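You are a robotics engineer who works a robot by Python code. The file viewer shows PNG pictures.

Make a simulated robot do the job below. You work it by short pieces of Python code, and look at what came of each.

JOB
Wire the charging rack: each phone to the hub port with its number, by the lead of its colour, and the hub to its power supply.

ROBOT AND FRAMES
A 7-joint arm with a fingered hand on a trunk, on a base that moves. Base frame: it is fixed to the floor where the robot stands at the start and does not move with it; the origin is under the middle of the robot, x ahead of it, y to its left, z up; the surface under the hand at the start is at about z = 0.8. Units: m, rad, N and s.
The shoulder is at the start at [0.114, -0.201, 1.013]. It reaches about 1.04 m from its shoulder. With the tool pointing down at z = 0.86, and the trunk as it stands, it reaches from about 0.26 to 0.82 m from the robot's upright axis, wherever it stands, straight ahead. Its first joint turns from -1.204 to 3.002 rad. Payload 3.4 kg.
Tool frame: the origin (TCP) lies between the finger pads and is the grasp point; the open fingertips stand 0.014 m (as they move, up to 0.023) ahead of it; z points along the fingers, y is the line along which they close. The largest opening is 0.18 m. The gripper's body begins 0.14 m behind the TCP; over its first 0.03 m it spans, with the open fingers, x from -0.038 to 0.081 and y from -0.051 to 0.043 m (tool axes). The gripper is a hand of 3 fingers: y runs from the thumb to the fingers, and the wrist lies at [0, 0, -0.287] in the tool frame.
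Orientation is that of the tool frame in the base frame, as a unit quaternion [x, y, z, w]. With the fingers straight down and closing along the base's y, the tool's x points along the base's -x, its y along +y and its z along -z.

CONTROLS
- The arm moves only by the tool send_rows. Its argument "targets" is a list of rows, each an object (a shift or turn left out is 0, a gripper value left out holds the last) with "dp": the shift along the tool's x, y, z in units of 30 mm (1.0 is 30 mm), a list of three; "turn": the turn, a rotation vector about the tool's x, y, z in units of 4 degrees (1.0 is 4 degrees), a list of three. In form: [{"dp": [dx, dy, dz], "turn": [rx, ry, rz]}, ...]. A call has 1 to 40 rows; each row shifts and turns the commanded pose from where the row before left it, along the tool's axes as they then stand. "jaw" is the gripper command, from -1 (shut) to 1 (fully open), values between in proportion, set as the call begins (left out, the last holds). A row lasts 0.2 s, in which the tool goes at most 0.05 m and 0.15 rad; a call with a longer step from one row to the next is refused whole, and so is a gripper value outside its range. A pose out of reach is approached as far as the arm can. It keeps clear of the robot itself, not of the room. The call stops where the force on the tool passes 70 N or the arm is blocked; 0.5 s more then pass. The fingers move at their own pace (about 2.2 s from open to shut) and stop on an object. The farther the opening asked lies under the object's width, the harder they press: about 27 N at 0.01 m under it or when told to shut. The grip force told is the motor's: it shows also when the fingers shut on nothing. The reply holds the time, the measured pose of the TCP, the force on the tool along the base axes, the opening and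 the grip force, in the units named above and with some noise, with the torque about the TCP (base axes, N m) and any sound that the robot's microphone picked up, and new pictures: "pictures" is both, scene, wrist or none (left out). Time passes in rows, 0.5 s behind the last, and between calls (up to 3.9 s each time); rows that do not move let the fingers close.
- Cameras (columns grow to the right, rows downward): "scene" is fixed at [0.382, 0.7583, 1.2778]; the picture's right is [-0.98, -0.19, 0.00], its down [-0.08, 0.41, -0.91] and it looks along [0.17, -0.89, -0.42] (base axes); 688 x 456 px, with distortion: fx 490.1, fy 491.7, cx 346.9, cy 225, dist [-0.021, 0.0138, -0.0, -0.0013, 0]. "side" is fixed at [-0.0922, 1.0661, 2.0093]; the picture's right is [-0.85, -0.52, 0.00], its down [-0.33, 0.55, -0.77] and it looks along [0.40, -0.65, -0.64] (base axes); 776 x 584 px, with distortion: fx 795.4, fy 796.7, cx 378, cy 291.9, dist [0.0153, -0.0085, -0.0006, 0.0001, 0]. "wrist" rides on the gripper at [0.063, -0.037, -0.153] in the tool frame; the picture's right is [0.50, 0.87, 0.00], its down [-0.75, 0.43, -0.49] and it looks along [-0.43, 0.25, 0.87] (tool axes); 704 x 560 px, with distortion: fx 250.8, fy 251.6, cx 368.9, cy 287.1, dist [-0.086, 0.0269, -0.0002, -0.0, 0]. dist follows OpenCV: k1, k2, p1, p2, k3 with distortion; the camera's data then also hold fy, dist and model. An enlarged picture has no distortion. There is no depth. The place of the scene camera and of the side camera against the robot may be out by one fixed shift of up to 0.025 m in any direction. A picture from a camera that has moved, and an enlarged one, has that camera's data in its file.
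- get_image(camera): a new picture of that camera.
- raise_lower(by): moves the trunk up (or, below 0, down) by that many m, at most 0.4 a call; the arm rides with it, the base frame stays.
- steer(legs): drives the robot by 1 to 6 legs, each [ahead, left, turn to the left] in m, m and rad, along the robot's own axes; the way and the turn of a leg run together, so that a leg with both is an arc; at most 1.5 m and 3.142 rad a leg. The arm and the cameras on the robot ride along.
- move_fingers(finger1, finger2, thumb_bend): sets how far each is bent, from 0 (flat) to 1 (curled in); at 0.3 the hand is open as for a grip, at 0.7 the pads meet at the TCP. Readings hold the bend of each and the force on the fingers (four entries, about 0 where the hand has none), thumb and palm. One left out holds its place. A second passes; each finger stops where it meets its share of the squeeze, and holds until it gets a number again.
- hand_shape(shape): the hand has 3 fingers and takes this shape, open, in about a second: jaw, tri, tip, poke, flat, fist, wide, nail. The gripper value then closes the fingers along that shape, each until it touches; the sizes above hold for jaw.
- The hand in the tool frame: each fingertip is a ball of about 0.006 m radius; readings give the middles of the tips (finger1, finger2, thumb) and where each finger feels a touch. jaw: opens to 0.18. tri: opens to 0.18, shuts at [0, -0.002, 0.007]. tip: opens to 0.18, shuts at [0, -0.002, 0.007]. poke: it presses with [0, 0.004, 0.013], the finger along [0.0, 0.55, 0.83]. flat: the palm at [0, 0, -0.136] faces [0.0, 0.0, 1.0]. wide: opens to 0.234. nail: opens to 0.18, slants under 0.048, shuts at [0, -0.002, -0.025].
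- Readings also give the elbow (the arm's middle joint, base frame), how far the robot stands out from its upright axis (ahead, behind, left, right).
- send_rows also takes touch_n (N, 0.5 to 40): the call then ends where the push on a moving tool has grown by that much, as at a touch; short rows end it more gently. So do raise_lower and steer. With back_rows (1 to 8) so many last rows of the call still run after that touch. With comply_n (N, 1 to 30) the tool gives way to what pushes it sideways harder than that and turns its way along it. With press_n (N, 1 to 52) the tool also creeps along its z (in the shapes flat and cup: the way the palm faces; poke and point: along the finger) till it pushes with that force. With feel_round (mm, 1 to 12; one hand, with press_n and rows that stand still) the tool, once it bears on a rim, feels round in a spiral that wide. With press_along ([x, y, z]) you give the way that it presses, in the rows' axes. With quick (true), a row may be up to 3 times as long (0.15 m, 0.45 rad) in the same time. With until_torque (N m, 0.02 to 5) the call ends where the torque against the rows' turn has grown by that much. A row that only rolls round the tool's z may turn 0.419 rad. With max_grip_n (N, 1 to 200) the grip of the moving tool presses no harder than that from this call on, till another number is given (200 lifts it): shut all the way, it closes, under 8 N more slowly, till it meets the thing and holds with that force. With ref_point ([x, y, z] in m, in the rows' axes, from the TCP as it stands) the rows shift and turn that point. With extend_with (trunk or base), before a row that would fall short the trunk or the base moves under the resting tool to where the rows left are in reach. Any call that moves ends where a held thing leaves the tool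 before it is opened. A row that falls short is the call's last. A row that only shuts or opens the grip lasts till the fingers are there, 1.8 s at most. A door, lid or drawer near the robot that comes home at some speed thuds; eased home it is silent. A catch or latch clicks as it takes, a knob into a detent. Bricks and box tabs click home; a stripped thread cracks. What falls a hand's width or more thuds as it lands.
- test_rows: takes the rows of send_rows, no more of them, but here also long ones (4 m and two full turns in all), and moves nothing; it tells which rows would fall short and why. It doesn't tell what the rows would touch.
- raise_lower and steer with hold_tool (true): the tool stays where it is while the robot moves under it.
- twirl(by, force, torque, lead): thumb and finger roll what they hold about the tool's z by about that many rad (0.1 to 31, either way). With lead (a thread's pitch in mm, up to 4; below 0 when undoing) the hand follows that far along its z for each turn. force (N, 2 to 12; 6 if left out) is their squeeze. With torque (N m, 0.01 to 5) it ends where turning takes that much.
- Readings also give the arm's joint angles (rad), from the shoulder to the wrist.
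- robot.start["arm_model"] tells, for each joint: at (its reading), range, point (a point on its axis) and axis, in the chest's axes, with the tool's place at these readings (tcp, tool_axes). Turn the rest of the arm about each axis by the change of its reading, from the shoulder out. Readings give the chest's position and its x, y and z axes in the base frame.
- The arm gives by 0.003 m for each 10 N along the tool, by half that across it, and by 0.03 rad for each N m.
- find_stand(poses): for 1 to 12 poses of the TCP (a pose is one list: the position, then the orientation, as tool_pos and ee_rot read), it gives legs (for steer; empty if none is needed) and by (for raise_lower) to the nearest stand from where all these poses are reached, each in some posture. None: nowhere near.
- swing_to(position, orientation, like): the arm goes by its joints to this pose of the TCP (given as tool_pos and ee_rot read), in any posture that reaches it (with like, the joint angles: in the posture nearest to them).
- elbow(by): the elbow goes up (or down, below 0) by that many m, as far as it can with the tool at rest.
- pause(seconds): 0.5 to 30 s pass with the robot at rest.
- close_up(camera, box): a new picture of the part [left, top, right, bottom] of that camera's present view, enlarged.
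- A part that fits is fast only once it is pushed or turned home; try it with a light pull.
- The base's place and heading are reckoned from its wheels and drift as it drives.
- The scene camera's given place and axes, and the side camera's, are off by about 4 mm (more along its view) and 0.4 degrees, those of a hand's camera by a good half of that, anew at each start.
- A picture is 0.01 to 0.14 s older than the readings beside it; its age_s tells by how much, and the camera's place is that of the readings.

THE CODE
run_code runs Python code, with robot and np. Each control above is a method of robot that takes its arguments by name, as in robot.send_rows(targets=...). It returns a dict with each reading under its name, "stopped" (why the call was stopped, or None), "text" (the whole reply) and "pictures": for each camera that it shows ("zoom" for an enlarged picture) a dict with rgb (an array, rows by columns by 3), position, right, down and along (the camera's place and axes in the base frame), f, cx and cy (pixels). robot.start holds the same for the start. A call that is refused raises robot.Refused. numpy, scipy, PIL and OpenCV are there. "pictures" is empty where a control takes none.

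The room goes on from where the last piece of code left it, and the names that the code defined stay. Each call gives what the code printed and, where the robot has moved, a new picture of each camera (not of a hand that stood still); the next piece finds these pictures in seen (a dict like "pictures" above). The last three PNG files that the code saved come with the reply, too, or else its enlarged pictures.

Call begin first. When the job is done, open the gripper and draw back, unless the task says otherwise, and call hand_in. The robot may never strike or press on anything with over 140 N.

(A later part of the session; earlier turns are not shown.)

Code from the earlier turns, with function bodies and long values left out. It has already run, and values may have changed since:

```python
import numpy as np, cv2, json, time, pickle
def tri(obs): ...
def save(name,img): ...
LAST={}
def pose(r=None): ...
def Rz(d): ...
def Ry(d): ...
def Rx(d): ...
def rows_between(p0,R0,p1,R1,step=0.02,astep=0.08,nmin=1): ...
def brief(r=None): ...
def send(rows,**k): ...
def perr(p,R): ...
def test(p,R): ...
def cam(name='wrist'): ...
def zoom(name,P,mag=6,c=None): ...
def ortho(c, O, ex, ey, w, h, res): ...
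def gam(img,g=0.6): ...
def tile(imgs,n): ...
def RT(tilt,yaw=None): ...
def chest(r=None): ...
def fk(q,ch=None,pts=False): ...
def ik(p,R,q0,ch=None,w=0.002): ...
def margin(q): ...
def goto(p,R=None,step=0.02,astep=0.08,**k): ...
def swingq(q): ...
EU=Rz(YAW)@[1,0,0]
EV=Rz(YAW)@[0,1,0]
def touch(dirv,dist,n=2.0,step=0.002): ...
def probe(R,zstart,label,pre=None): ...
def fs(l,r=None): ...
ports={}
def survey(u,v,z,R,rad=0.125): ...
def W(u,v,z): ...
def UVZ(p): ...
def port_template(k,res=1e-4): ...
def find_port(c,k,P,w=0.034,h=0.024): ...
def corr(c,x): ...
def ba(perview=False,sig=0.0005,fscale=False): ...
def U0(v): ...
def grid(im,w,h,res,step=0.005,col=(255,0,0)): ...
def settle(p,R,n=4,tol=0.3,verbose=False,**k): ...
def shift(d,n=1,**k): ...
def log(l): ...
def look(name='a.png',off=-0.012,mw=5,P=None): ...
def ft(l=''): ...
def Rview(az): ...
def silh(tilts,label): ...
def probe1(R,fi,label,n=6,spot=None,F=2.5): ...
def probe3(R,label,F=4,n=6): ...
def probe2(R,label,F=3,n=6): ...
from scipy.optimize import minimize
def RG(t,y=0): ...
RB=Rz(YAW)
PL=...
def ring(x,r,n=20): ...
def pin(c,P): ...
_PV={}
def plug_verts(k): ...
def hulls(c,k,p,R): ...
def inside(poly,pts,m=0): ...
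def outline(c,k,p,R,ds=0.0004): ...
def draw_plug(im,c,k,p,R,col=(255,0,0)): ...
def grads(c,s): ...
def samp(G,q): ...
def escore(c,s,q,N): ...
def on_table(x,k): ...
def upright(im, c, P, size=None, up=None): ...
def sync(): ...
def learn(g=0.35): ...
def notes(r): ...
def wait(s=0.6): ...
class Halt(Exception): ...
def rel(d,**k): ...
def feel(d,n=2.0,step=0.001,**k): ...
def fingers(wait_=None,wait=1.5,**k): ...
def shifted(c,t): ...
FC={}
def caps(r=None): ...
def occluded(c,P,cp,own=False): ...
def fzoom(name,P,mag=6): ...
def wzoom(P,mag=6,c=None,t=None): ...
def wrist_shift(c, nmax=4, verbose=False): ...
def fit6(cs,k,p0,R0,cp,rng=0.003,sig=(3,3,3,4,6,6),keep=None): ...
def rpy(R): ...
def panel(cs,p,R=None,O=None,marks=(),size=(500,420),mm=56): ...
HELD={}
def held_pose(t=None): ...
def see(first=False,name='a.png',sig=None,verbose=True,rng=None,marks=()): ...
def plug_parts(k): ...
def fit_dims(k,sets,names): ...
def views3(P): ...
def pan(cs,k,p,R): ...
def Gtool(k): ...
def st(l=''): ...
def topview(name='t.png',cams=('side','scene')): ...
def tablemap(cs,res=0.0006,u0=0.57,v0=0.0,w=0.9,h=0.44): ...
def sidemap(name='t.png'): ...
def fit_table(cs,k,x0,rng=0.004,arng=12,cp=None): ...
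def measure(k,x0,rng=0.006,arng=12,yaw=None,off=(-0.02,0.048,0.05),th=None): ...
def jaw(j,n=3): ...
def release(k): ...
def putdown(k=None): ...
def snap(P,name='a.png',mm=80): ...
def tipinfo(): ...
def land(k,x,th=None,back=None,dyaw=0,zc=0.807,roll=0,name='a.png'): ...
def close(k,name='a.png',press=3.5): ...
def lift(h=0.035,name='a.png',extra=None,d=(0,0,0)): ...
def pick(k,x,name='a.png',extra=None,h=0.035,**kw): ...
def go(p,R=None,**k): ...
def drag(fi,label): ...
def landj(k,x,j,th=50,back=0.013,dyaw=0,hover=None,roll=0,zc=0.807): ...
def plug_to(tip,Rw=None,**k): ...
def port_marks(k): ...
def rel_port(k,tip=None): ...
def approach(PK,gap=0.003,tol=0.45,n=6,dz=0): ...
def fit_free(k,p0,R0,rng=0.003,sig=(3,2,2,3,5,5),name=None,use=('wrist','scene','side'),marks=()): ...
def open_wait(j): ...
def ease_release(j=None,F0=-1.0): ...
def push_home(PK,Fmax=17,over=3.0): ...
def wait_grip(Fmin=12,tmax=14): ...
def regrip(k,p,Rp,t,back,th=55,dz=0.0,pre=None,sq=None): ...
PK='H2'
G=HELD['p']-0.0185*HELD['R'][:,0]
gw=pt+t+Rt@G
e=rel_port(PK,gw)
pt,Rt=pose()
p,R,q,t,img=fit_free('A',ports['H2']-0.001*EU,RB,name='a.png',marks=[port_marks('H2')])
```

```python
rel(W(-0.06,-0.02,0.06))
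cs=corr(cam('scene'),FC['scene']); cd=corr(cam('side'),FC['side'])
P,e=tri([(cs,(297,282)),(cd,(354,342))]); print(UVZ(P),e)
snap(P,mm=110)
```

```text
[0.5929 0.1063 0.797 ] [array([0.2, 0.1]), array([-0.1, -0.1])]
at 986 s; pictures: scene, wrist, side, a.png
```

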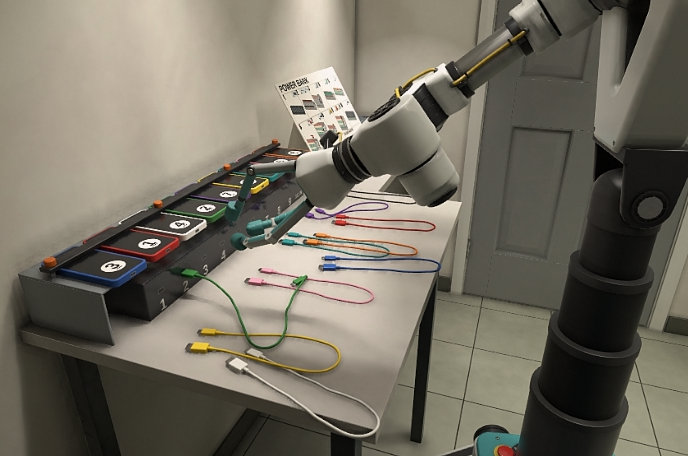

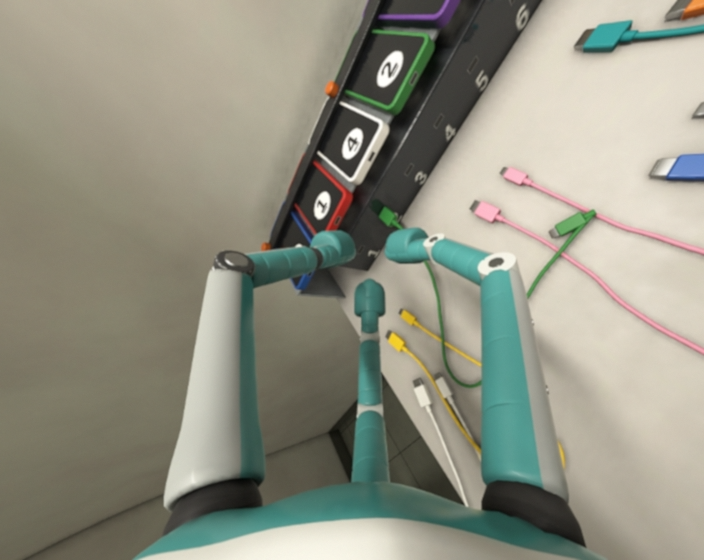

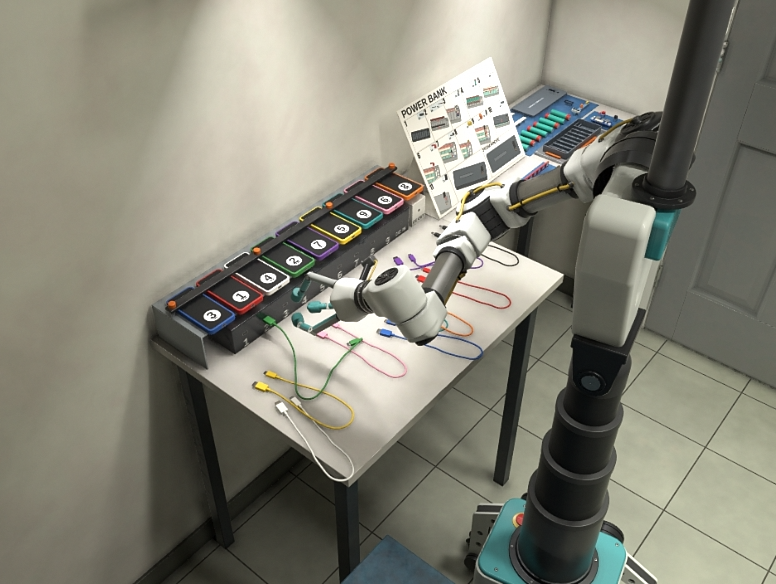

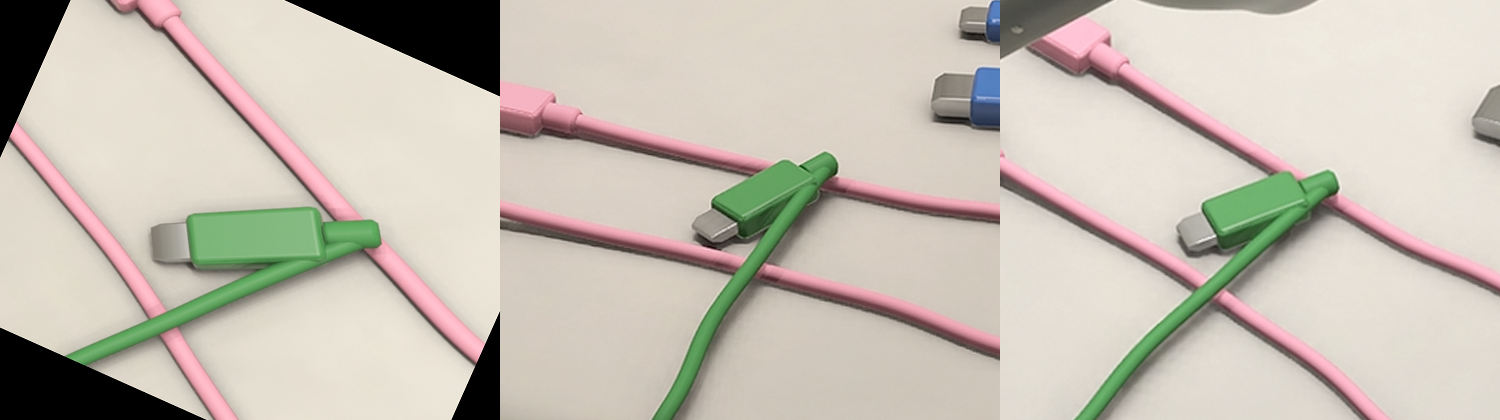

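```python
best=None
for yw in (48,54,60,66):
    R0=RB@Rz(yw)@Ry(6); p0=W(0.5929,0.1063,0.8035)+0.012*R0[:,0]; p0[2]=0.8032
    p,R,q,t,img=fit_free('C',p0,R0,rng=0.0054,sig=(8,8,2,5,6,6))
    s=sum(a*b for a,b in q); print(yw,np.round(UVZ(p)*1000,1),rpy(R),q,s)
    if best is None or s>best[0]: best=(s,p,R,img)
_,pC,RC,img=best
top=ortho(wzoom(pC-0.01*RC[:,0],4),W(*UVZ(pC-0.01*RC[:,0])[:2],0.804),-EV,EU,0.084,0.084,0.0002)
save('a.png',np.hstack([img,top]))
print(test(pC+[0,0,0.04],RG(52,rpy(RC)[2])))
```

```text
48 [591.7 120.3 802.6] [ 0.7  6.3 64.5] [(321, 0.5), (203, 0.59), (217, 0.6)] 410.46999999999997
54 [592.  120.  801.2] [-7.5  9.6 63.6] [(321, 0.51), (207, 0.57), (221, 0.57)] 407.66999999999996
60 [591.9 120.1 801.4] [-8.2  9.  63.9] [(320, 0.51), (206, 0.57), (221, 0.57)] 406.59
66 [592.1 120.  801. ] [-6.7 10.2 63.4] [(320, 0.5), (207, 0.57), (221, 0.58)] 406.16999999999996
every row is in reach
fingertips at the last pose, as now bent (base frame): [[0.618, 0.024, 0.83], [0.592, 0.042, 0.831], [0.614, 0.048, 0.853]]
at 986 s; pictures: scene, wrist, side, a.png
```

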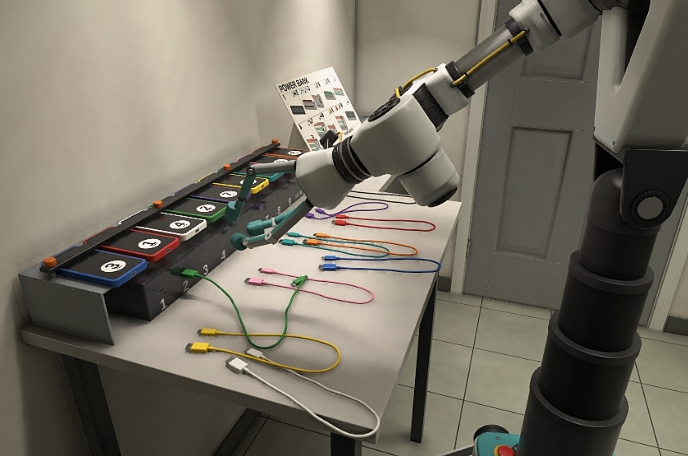

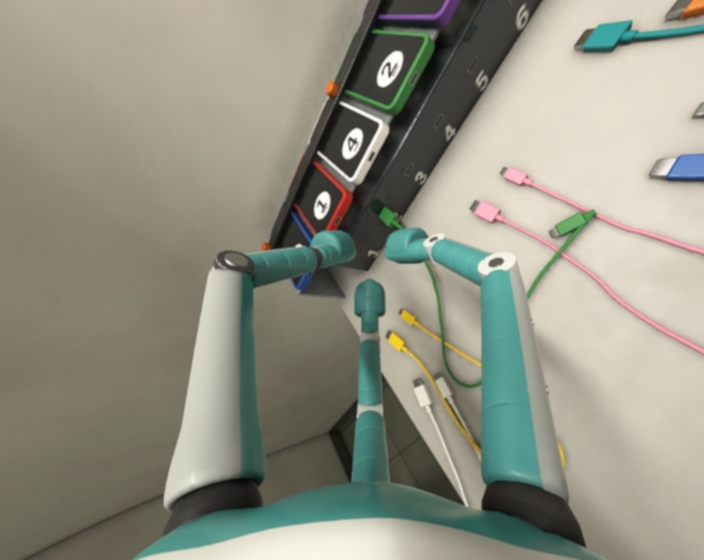

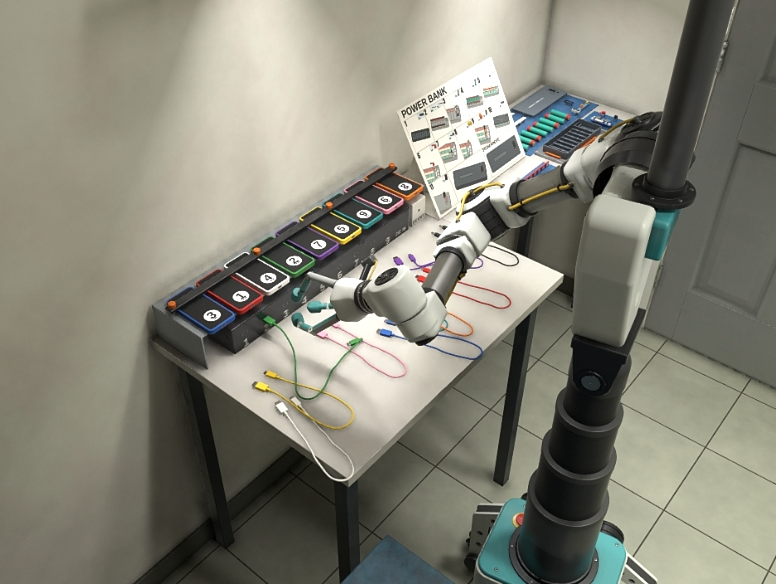

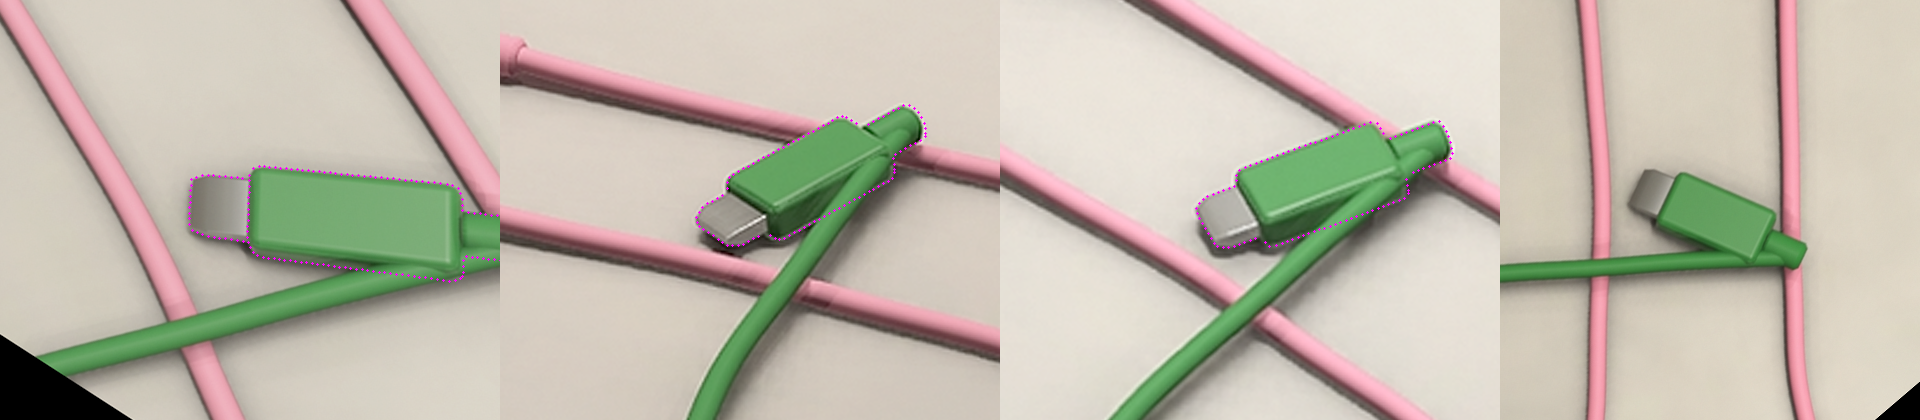

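```python
for P in (W(0.66,-0.30,0.87),W(0.68,-0.32,0.82),W(0.68,-0.36,0.82),W(0.74,-0.338,0.85),W(0.60,-0.19,0.82)):
    print(np.round(UVZ(P),3),test(P,RG(53,0)).split('\n')[0])
sidemap()
```

```text
[ 0.66 -0.3   0.87] every row is in reach
[ 0.68 -0.32  0.82] every row is in reach
[ 0.68 -0.36  0.82] every row is in reach
[ 0.74  -0.338  0.85 ] every row is in reach
[ 0.6  -0.19  0.82] every row is in reach
at 986 s; pictures: scene, wrist, side, t.png
```

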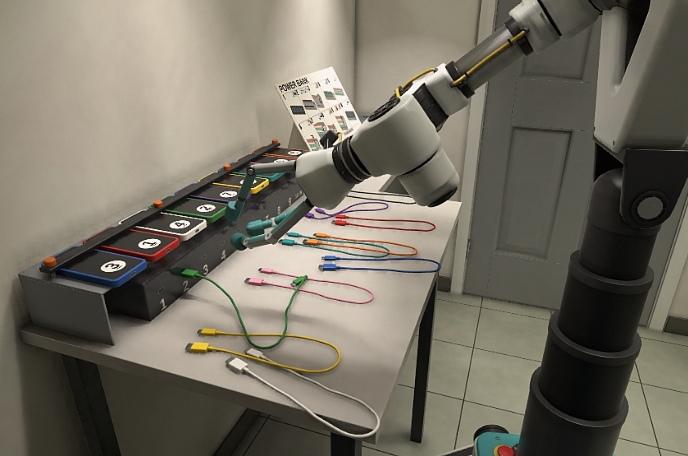

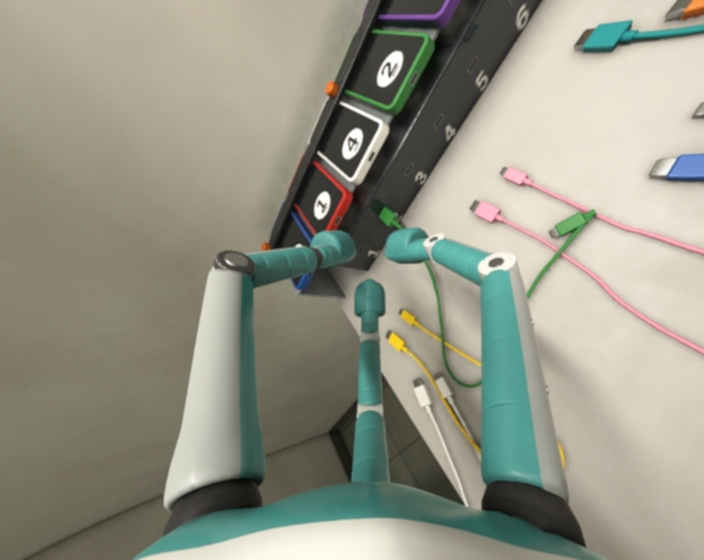

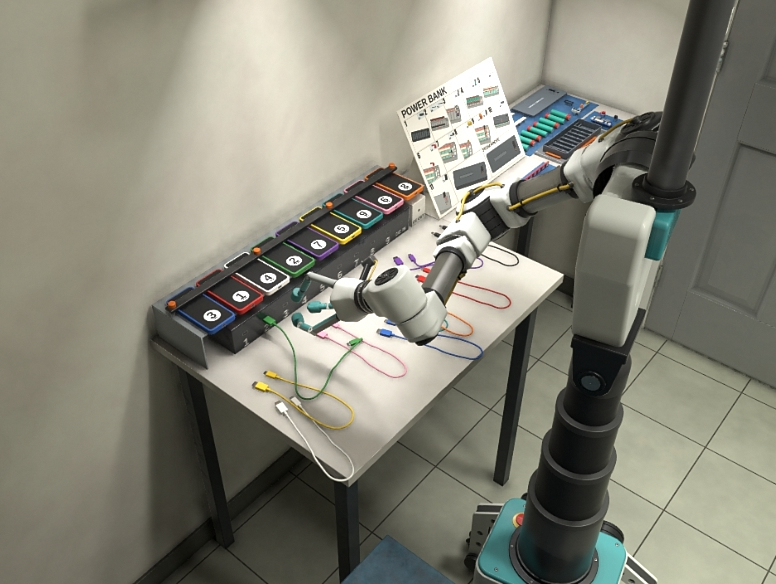

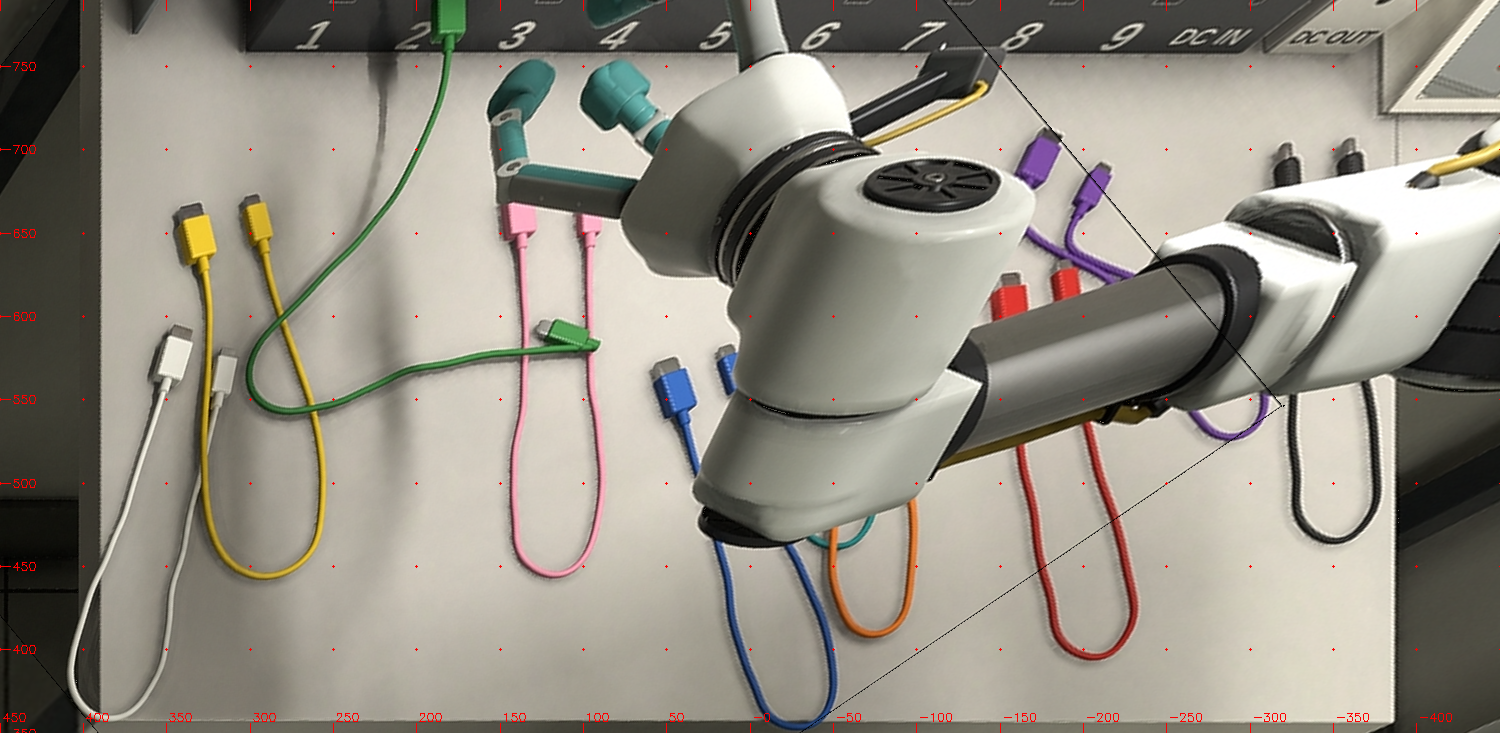

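```python
go(W(0.64,-0.10,0.92),RG(53,0),w=0)
go(W(0.665,-0.285,0.865),RG(53,0),w=0.8); st(); print(LAST['joint angles'],LAST['elbow'])
P=W(0.685,-0.34,0.804)
z=wzoom(P,4)
top=ortho(z,P,-EV,EU,0.1,0.084,0.0001)
save('a.png',np.hstack([gam(top,0.6),gam(cv2.resize(panel([fzoom('side',P)],P,mm=100),(1000,840)),0.8)]))
```

```text
p [ 662.1 -284.4  864.3] F [ 0.   0.6 -0.2] b [0.64, 0.65, 0.64] ff [0.1, 0.1, 0.1] touch []
[0.653, 1.44, -1.621, 2.059, -0.429, -0.846, -1.087] [0.1852, -0.5582, 1.2477]
at 995 s; pictures: scene, wrist, side, a.png
```

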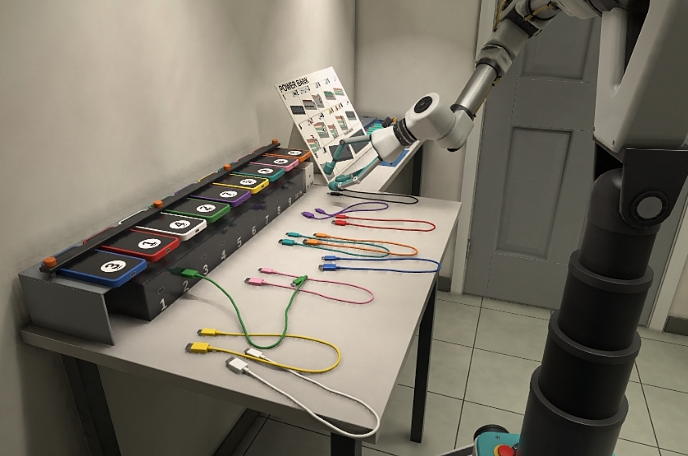

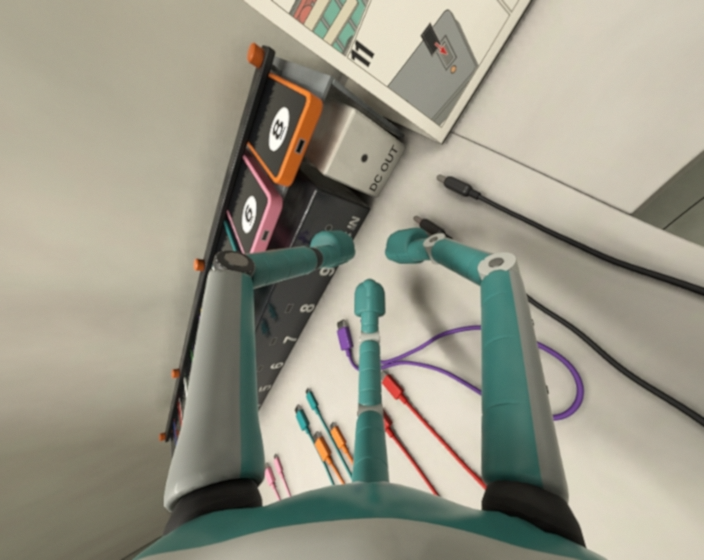

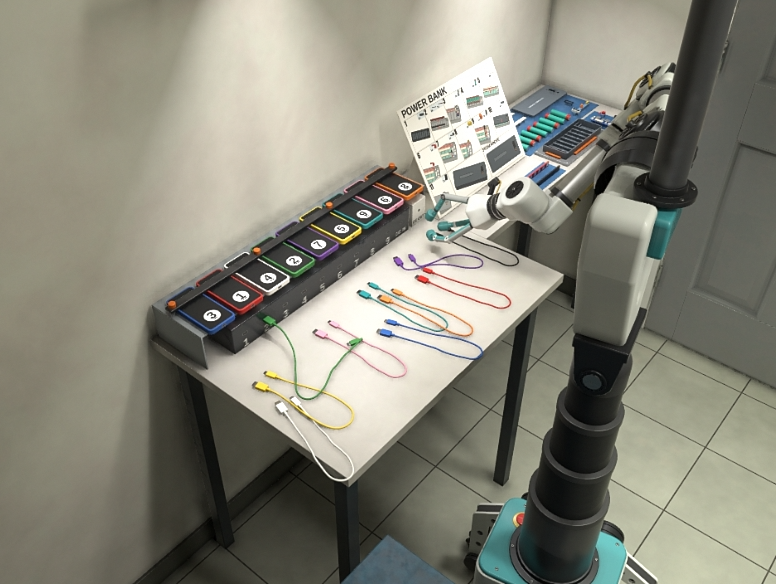

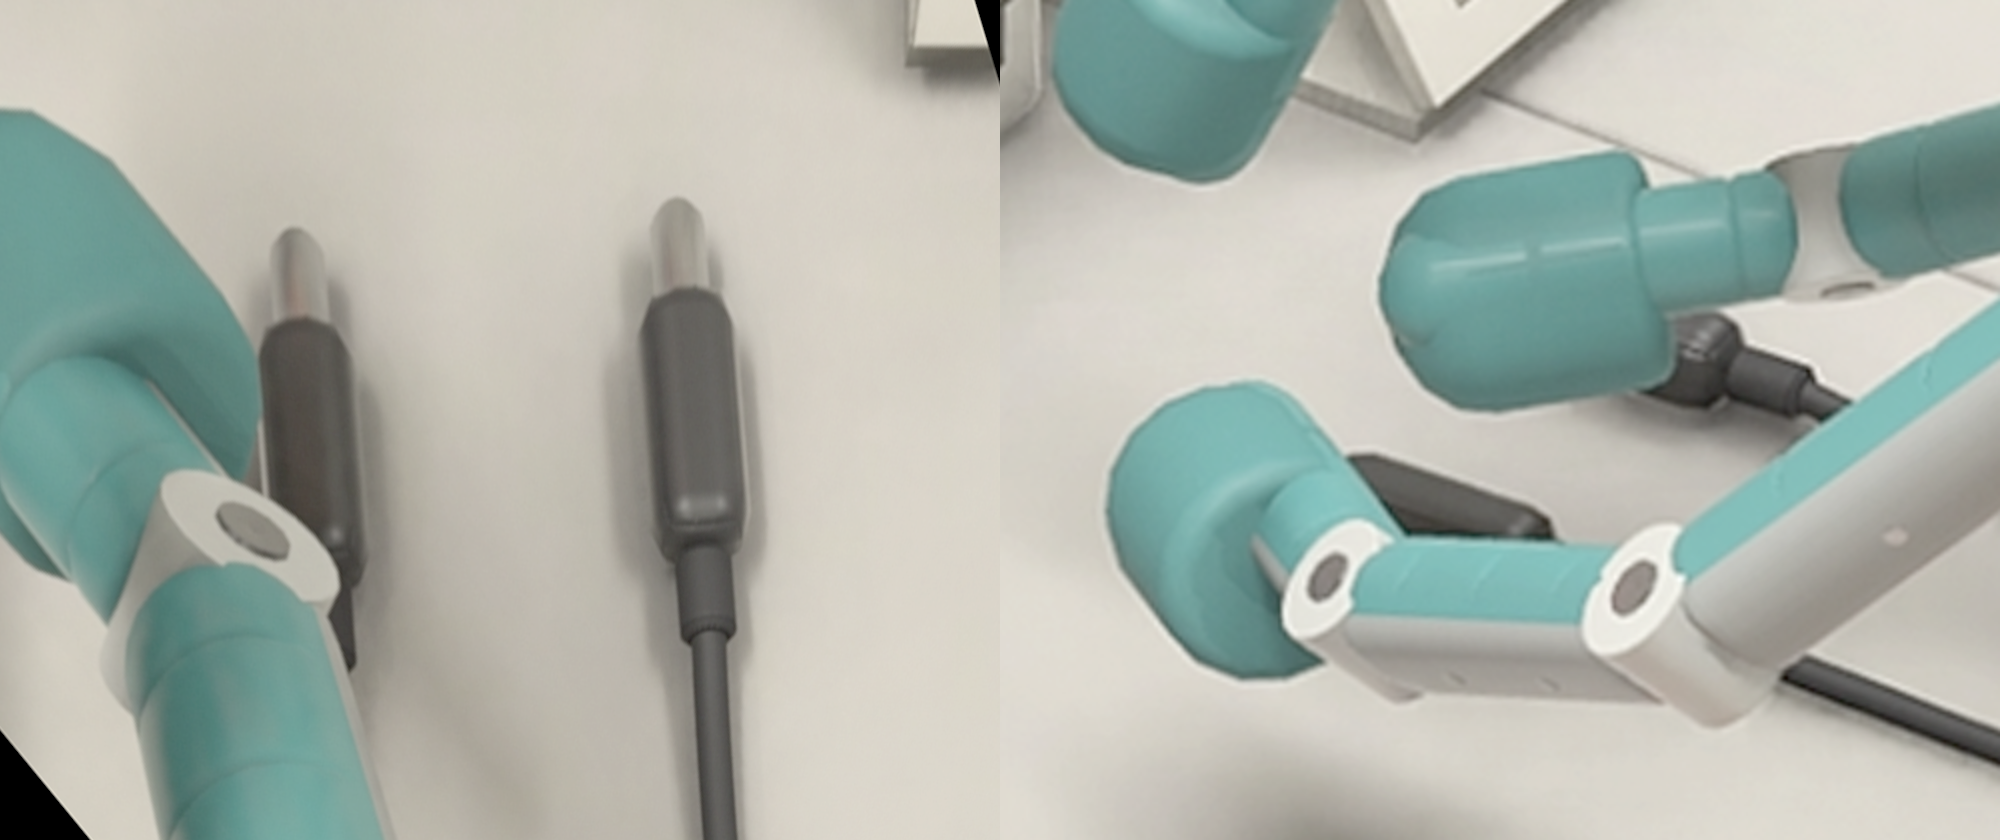

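```python
src='''
def plug_parts(k):
    d=PL[k]; e=d['er']
    def box(x0,x1,w,t): return np.array([[x,y,z] for x in (x0,x1) for y in (-w/2,w/2) for z in (-t/2,t/2)],float)
    body=box(-d['L']+e,-e,d['Wd']-2*e,d['T']-2*e)
    if k=='D': shell=np.r_[ring(0,d['sw']/2),ring(d['sl']-d['cl'],d['sw']/2),ring(d['sl'],d['sw']/2-d['cw'])]
    else: shell=np.r_[box(0,d['sl']-d['cl'],d['sw'],d['st']),box(0,d['sl'],d['sw']-2*d['cw'],d['st']-2*d['ct'])]
    rel=np.r_[ring(-d['L'],d['rr']),ring(-d['L']-d['rl'],d['rr'])]
    return [(body/1000,e/1000),(shell/1000,0),(rel/1000,0)]
'''
exec(src); open('/workdir/lib16.py','w').write(src)
PL['D'].update(L=22,Wd=9,T=9,er=1.6,sl=9.5,sw=5.5,cl=2,cw=1.0,rl=7.8); _PV.clear()
z1=wzoom(W(0.683,-0.359,0.804),6)
rel(W(-0.005,0.03,0.0),w=0.8)
za=wzoom(W(0.68,-0.321,0.804),6); zb=wzoom(W(0.683,-0.359,0.804),6); zs=fzoom('side',W(0.683,-0.34,0.804))
xa,s=fit_table([za],'D',[0.693,-0.320,2]); print(xa,s)
xb,s=fit_table([zb],'D',[0.696,-0.358,2]); print(xb,s)
keys=['L','Wd','T','er','sl','sw','cl','cw','rl']; base={k:PL['D'][k] for k in keys}
def f(y):
    for k,v in zip(keys,y[6:]): PL['D'][k]=base[k]+v
    PL['D']['T']=PL['D']['Wd']
    _PV.clear(); tot=0
    for x,c,d in ((xa,za,y[:3]),(xb,zb,y[3:6])):
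        p,R=on_table(x+d*[1e-3,1e-3,3],'D'); P,N,I=outline(c,'D',p,R,0.0003); tot+=escore(c,1.6,pin(c,p+P@R.T)[0],N).mean()
    return -tot
y=np.zeros(15)
for it in range(2):
    r=minimize(f,y,method='Nelder-Mead',options=dict(initial_simplex=y+np.r_[np.zeros((1,15)),np.eye(15)*0.4],maxfev=900)); y=r.x
print(f(y),{k:round(PL['D'][k],2) for k in keys}); xa=xa+y[:3]*[1e-3,1e-3,3]; xb=xb+y[3:6]*[1e-3,1e-3,3]; print(xa,xb)
ims=[]
for x,c in ((xa,za),(xb,zb),(xa,zs)):
    p,Rp=on_table(x,'D'); ims.append(panel([c],p-0.01*Rp[:,0],Rp,[(outline(c,'D',p,Rp)[0]+[0.01,0,0],)],size=(600,600),mm=55))
save('a.png',np.hstack(ims))
```

```text
[ 0.6901 -0.3206  4.3602] 0.3566415734717021
[ 0.693  -0.3579  5.407 ] 0.2815121861183332
-0.8444764205963524 {'L': np.float64(22.55), 'Wd': np.float64(8.86), 'T': np.float64(8.86), 'er': np.float64(2.13), 'sl': np.float64(9.69), 'sw': np.float64(5.49), 'cl': np.float64(2.76), 'cw': np.float64(0.41), 'rl': np.float64(7.74)}
[ 0.6906 -0.3206  4.4076] [ 0.6935 -0.3583  4.4337]
at 997 s; pictures: scene, wrist, side, a.png
```

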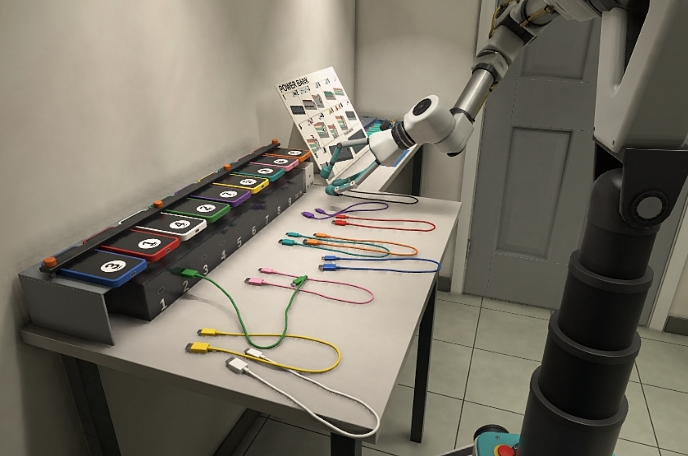

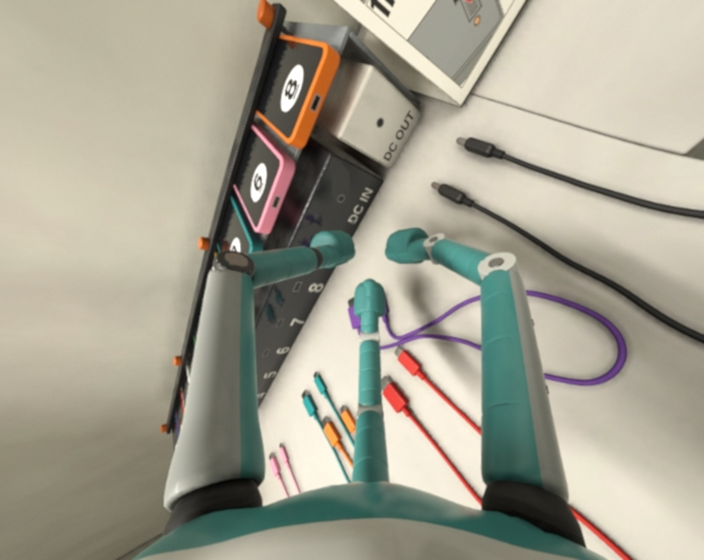

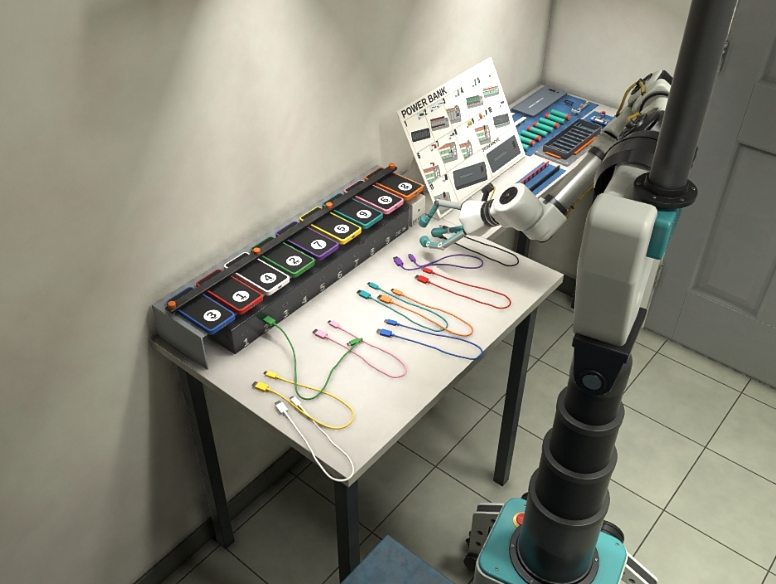

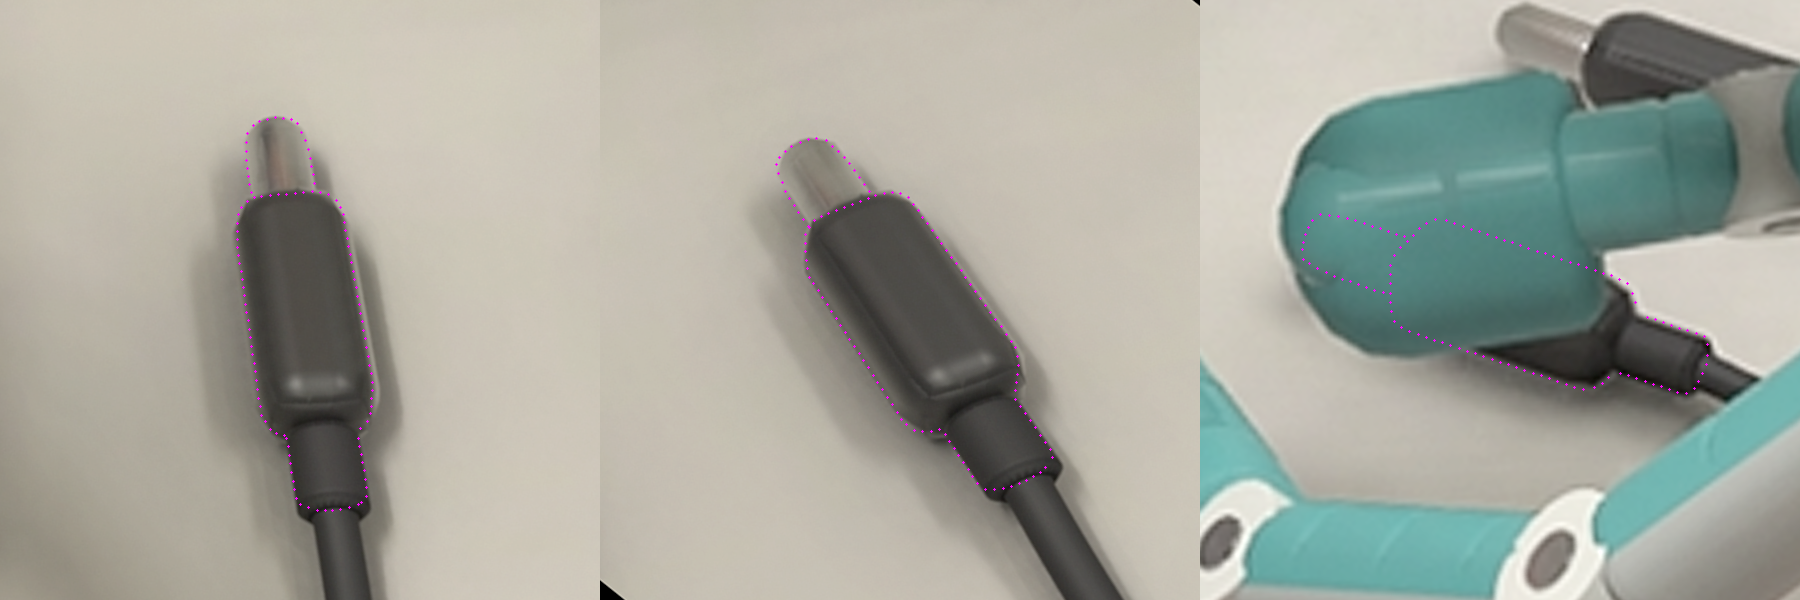

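```python
PL['D'].update(L=22.5,Wd=8.9,T=8.9,er=2.0,sl=9.6,sw=5.5,cl=2.5,cw=0.45,rl=7.8); _PV.clear()
e=landj('D',xa,-0.86,back=0.0175,th=53)
if e[2]>3.2: snap(HELD['Gw']); raise Halt('high')
rel([0,0,-0.001],lrn=False); jaw(-0.935,4); st('sq '+tipinfo())
out=lift(0.02)
```

```text
landed [0.8 0.2 0.7] x [ 10.9 -10.7] h [7.1 8.3]
  touch p [ 671.6 -321.9  816.2] F [-0.   0.8  2.3] b [0.67, 0.67, 0.67] ff [1.6, 1.5, 0.1] touch [[16.5, 12.4, 8.0], [-11.8, 10.2, 11.7], None]
sq x [ 9.  -8.8] h [8.8 9.7] p [ 672.2 -321.8  814. ] F [-0.4  0.   0.9] b [0.69, 0.69, 0.69] ff [9.6, 9.6, 4.9] touch [[4.4, 2.1, 6.0], [-5.1, 1.9, 6.3], [1.2, -0.1, 6.2]]
  lifted p [ 670.5 -320.9  833.8] F [-0.2  0.4 -0.1] b [0.69, 0.69, 0.69] ff [11.1, 11.2, 2.5] touch [[5.1, 3.2, 6.3], [-4.4, 4.5, 5.1], [-0.2, 0.4, 6.3]]
  cam shift [ 0.62 -0.43  1.56] ['DCOUT', 'orange', 'pink', 'teal'] res 0.25
  plug tip [ 700.86 -316.73  822.71] rpy [1.4 4.  5.6] slip [-0.3  1.5 -5.7] [(50, 0.24), (82, 0.47), (111, 0.49)]
  grip in plug frame [-18.2  -1.3   4.4]
at 1018 s; pictures: scene, wrist, side, a.png
```

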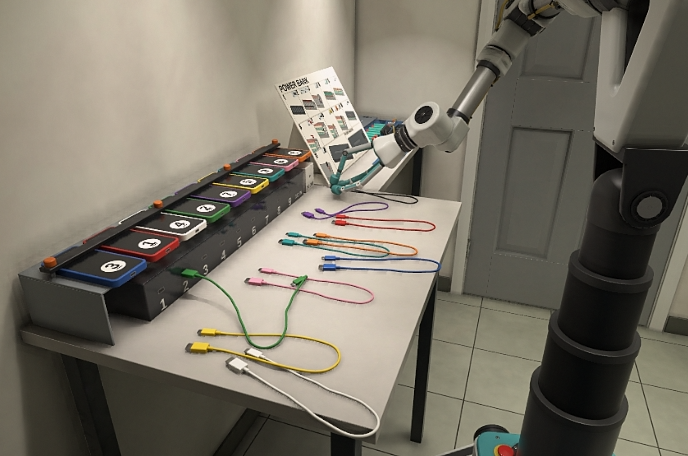

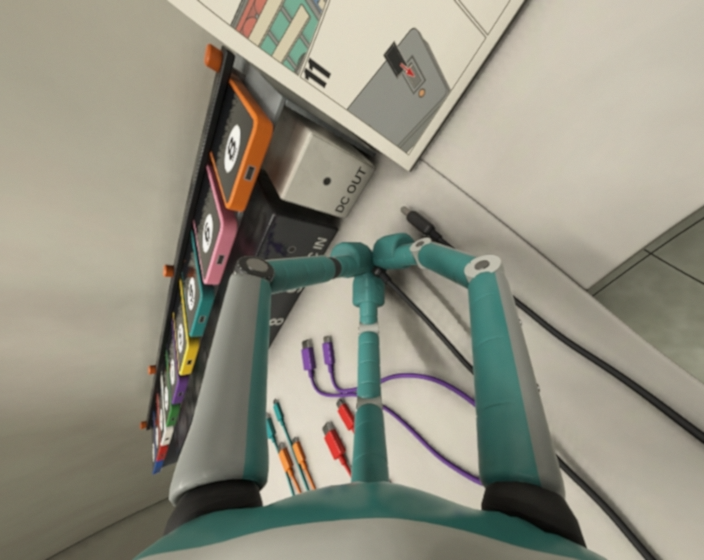

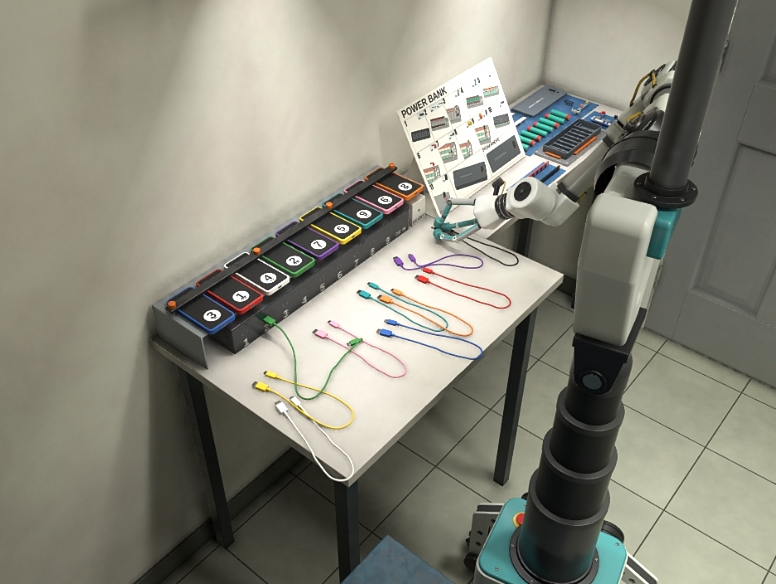

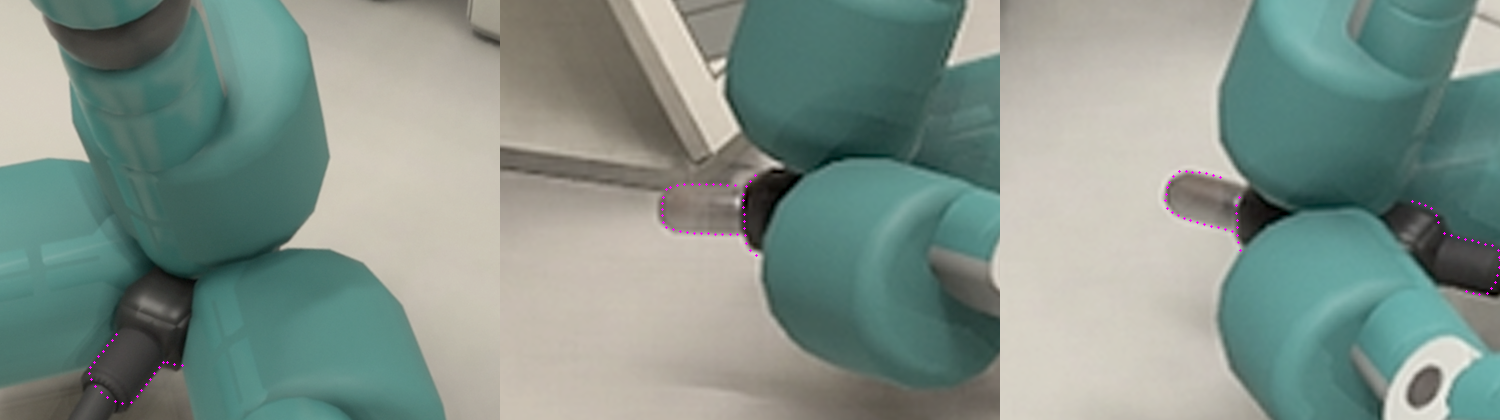

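```python
src='''
def approach(PK,gap,tol=0.45,n=5):
    for i in range(n):
        plug_to(ports[PK]-(gap+0.0008*(i%2))*EU,step=0.004); e=rel_port(PK)
        if max(abs(e[1]),abs(e[2]))<tol: break
    print('  approach',np.round(e,2),'tries',i+1)
    return e
'''
exec(src); open('/workdir/lib17.py','w').write(src)
PK='DCIN'
plug_to(ports[PK]-0.04*EU,step=0.008); st()
p,R,tip=see(True,None,rng=0.0024)
plug_to(ports[PK]-0.012*EU,step=0.006); st()
p,R,tip=see(True,marks=[port_marks(PK)],rng=0.0018); print(rel_port(PK))
```

```text
p [ 684.6 -265.2  849.1] F [ 0.2 -0.3 -0.2] b [0.69, 0.69, 0.69] ff [9.9, 9.9, 0.9] touch [[5.1, 2.7, 6.0], [-5.0, 3.1, 6.1], [-0.1, -1.1, 8.1]]
  cam shift [0.5  0.91 0.53] ['pink', 'orange', 'DCOUT', 'H8'] res 0.07
  plug tip [ 716.9  -263.54  839.43] rpy [ 1.  -0.7  0.7] slip [ 0.9 -0.6  0.1] [(49, 0.32), (87, 0.43), (127, 0.48)]
 p [ 715.  -264.6  849.1] F [-0.1 -0.6  0.2] b [0.69, 0.69, 0.69] ff [9.7, 9.1, 3.9] touch [[5.3, 1.7, 6.0], [-4.1, 3.1, 5.5], [0.4, 0.6, 6.3]]
  cam shift [-0.08  1.52  0.63] ['pink', 'orange', 'DCOUT', 'H9'] res 0.03
  plug tip [ 744.75 -263.5   840.11] rpy [ 0.2 -3.9 -1. ] slip [-1.7 -0.3  0.5] [(56, 0.44), (64, 0.3), (109, 0.22)]
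[-13.3204   1.3006   0.8125]
at 1024 s; pictures: scene, wrist, side, a.png
```

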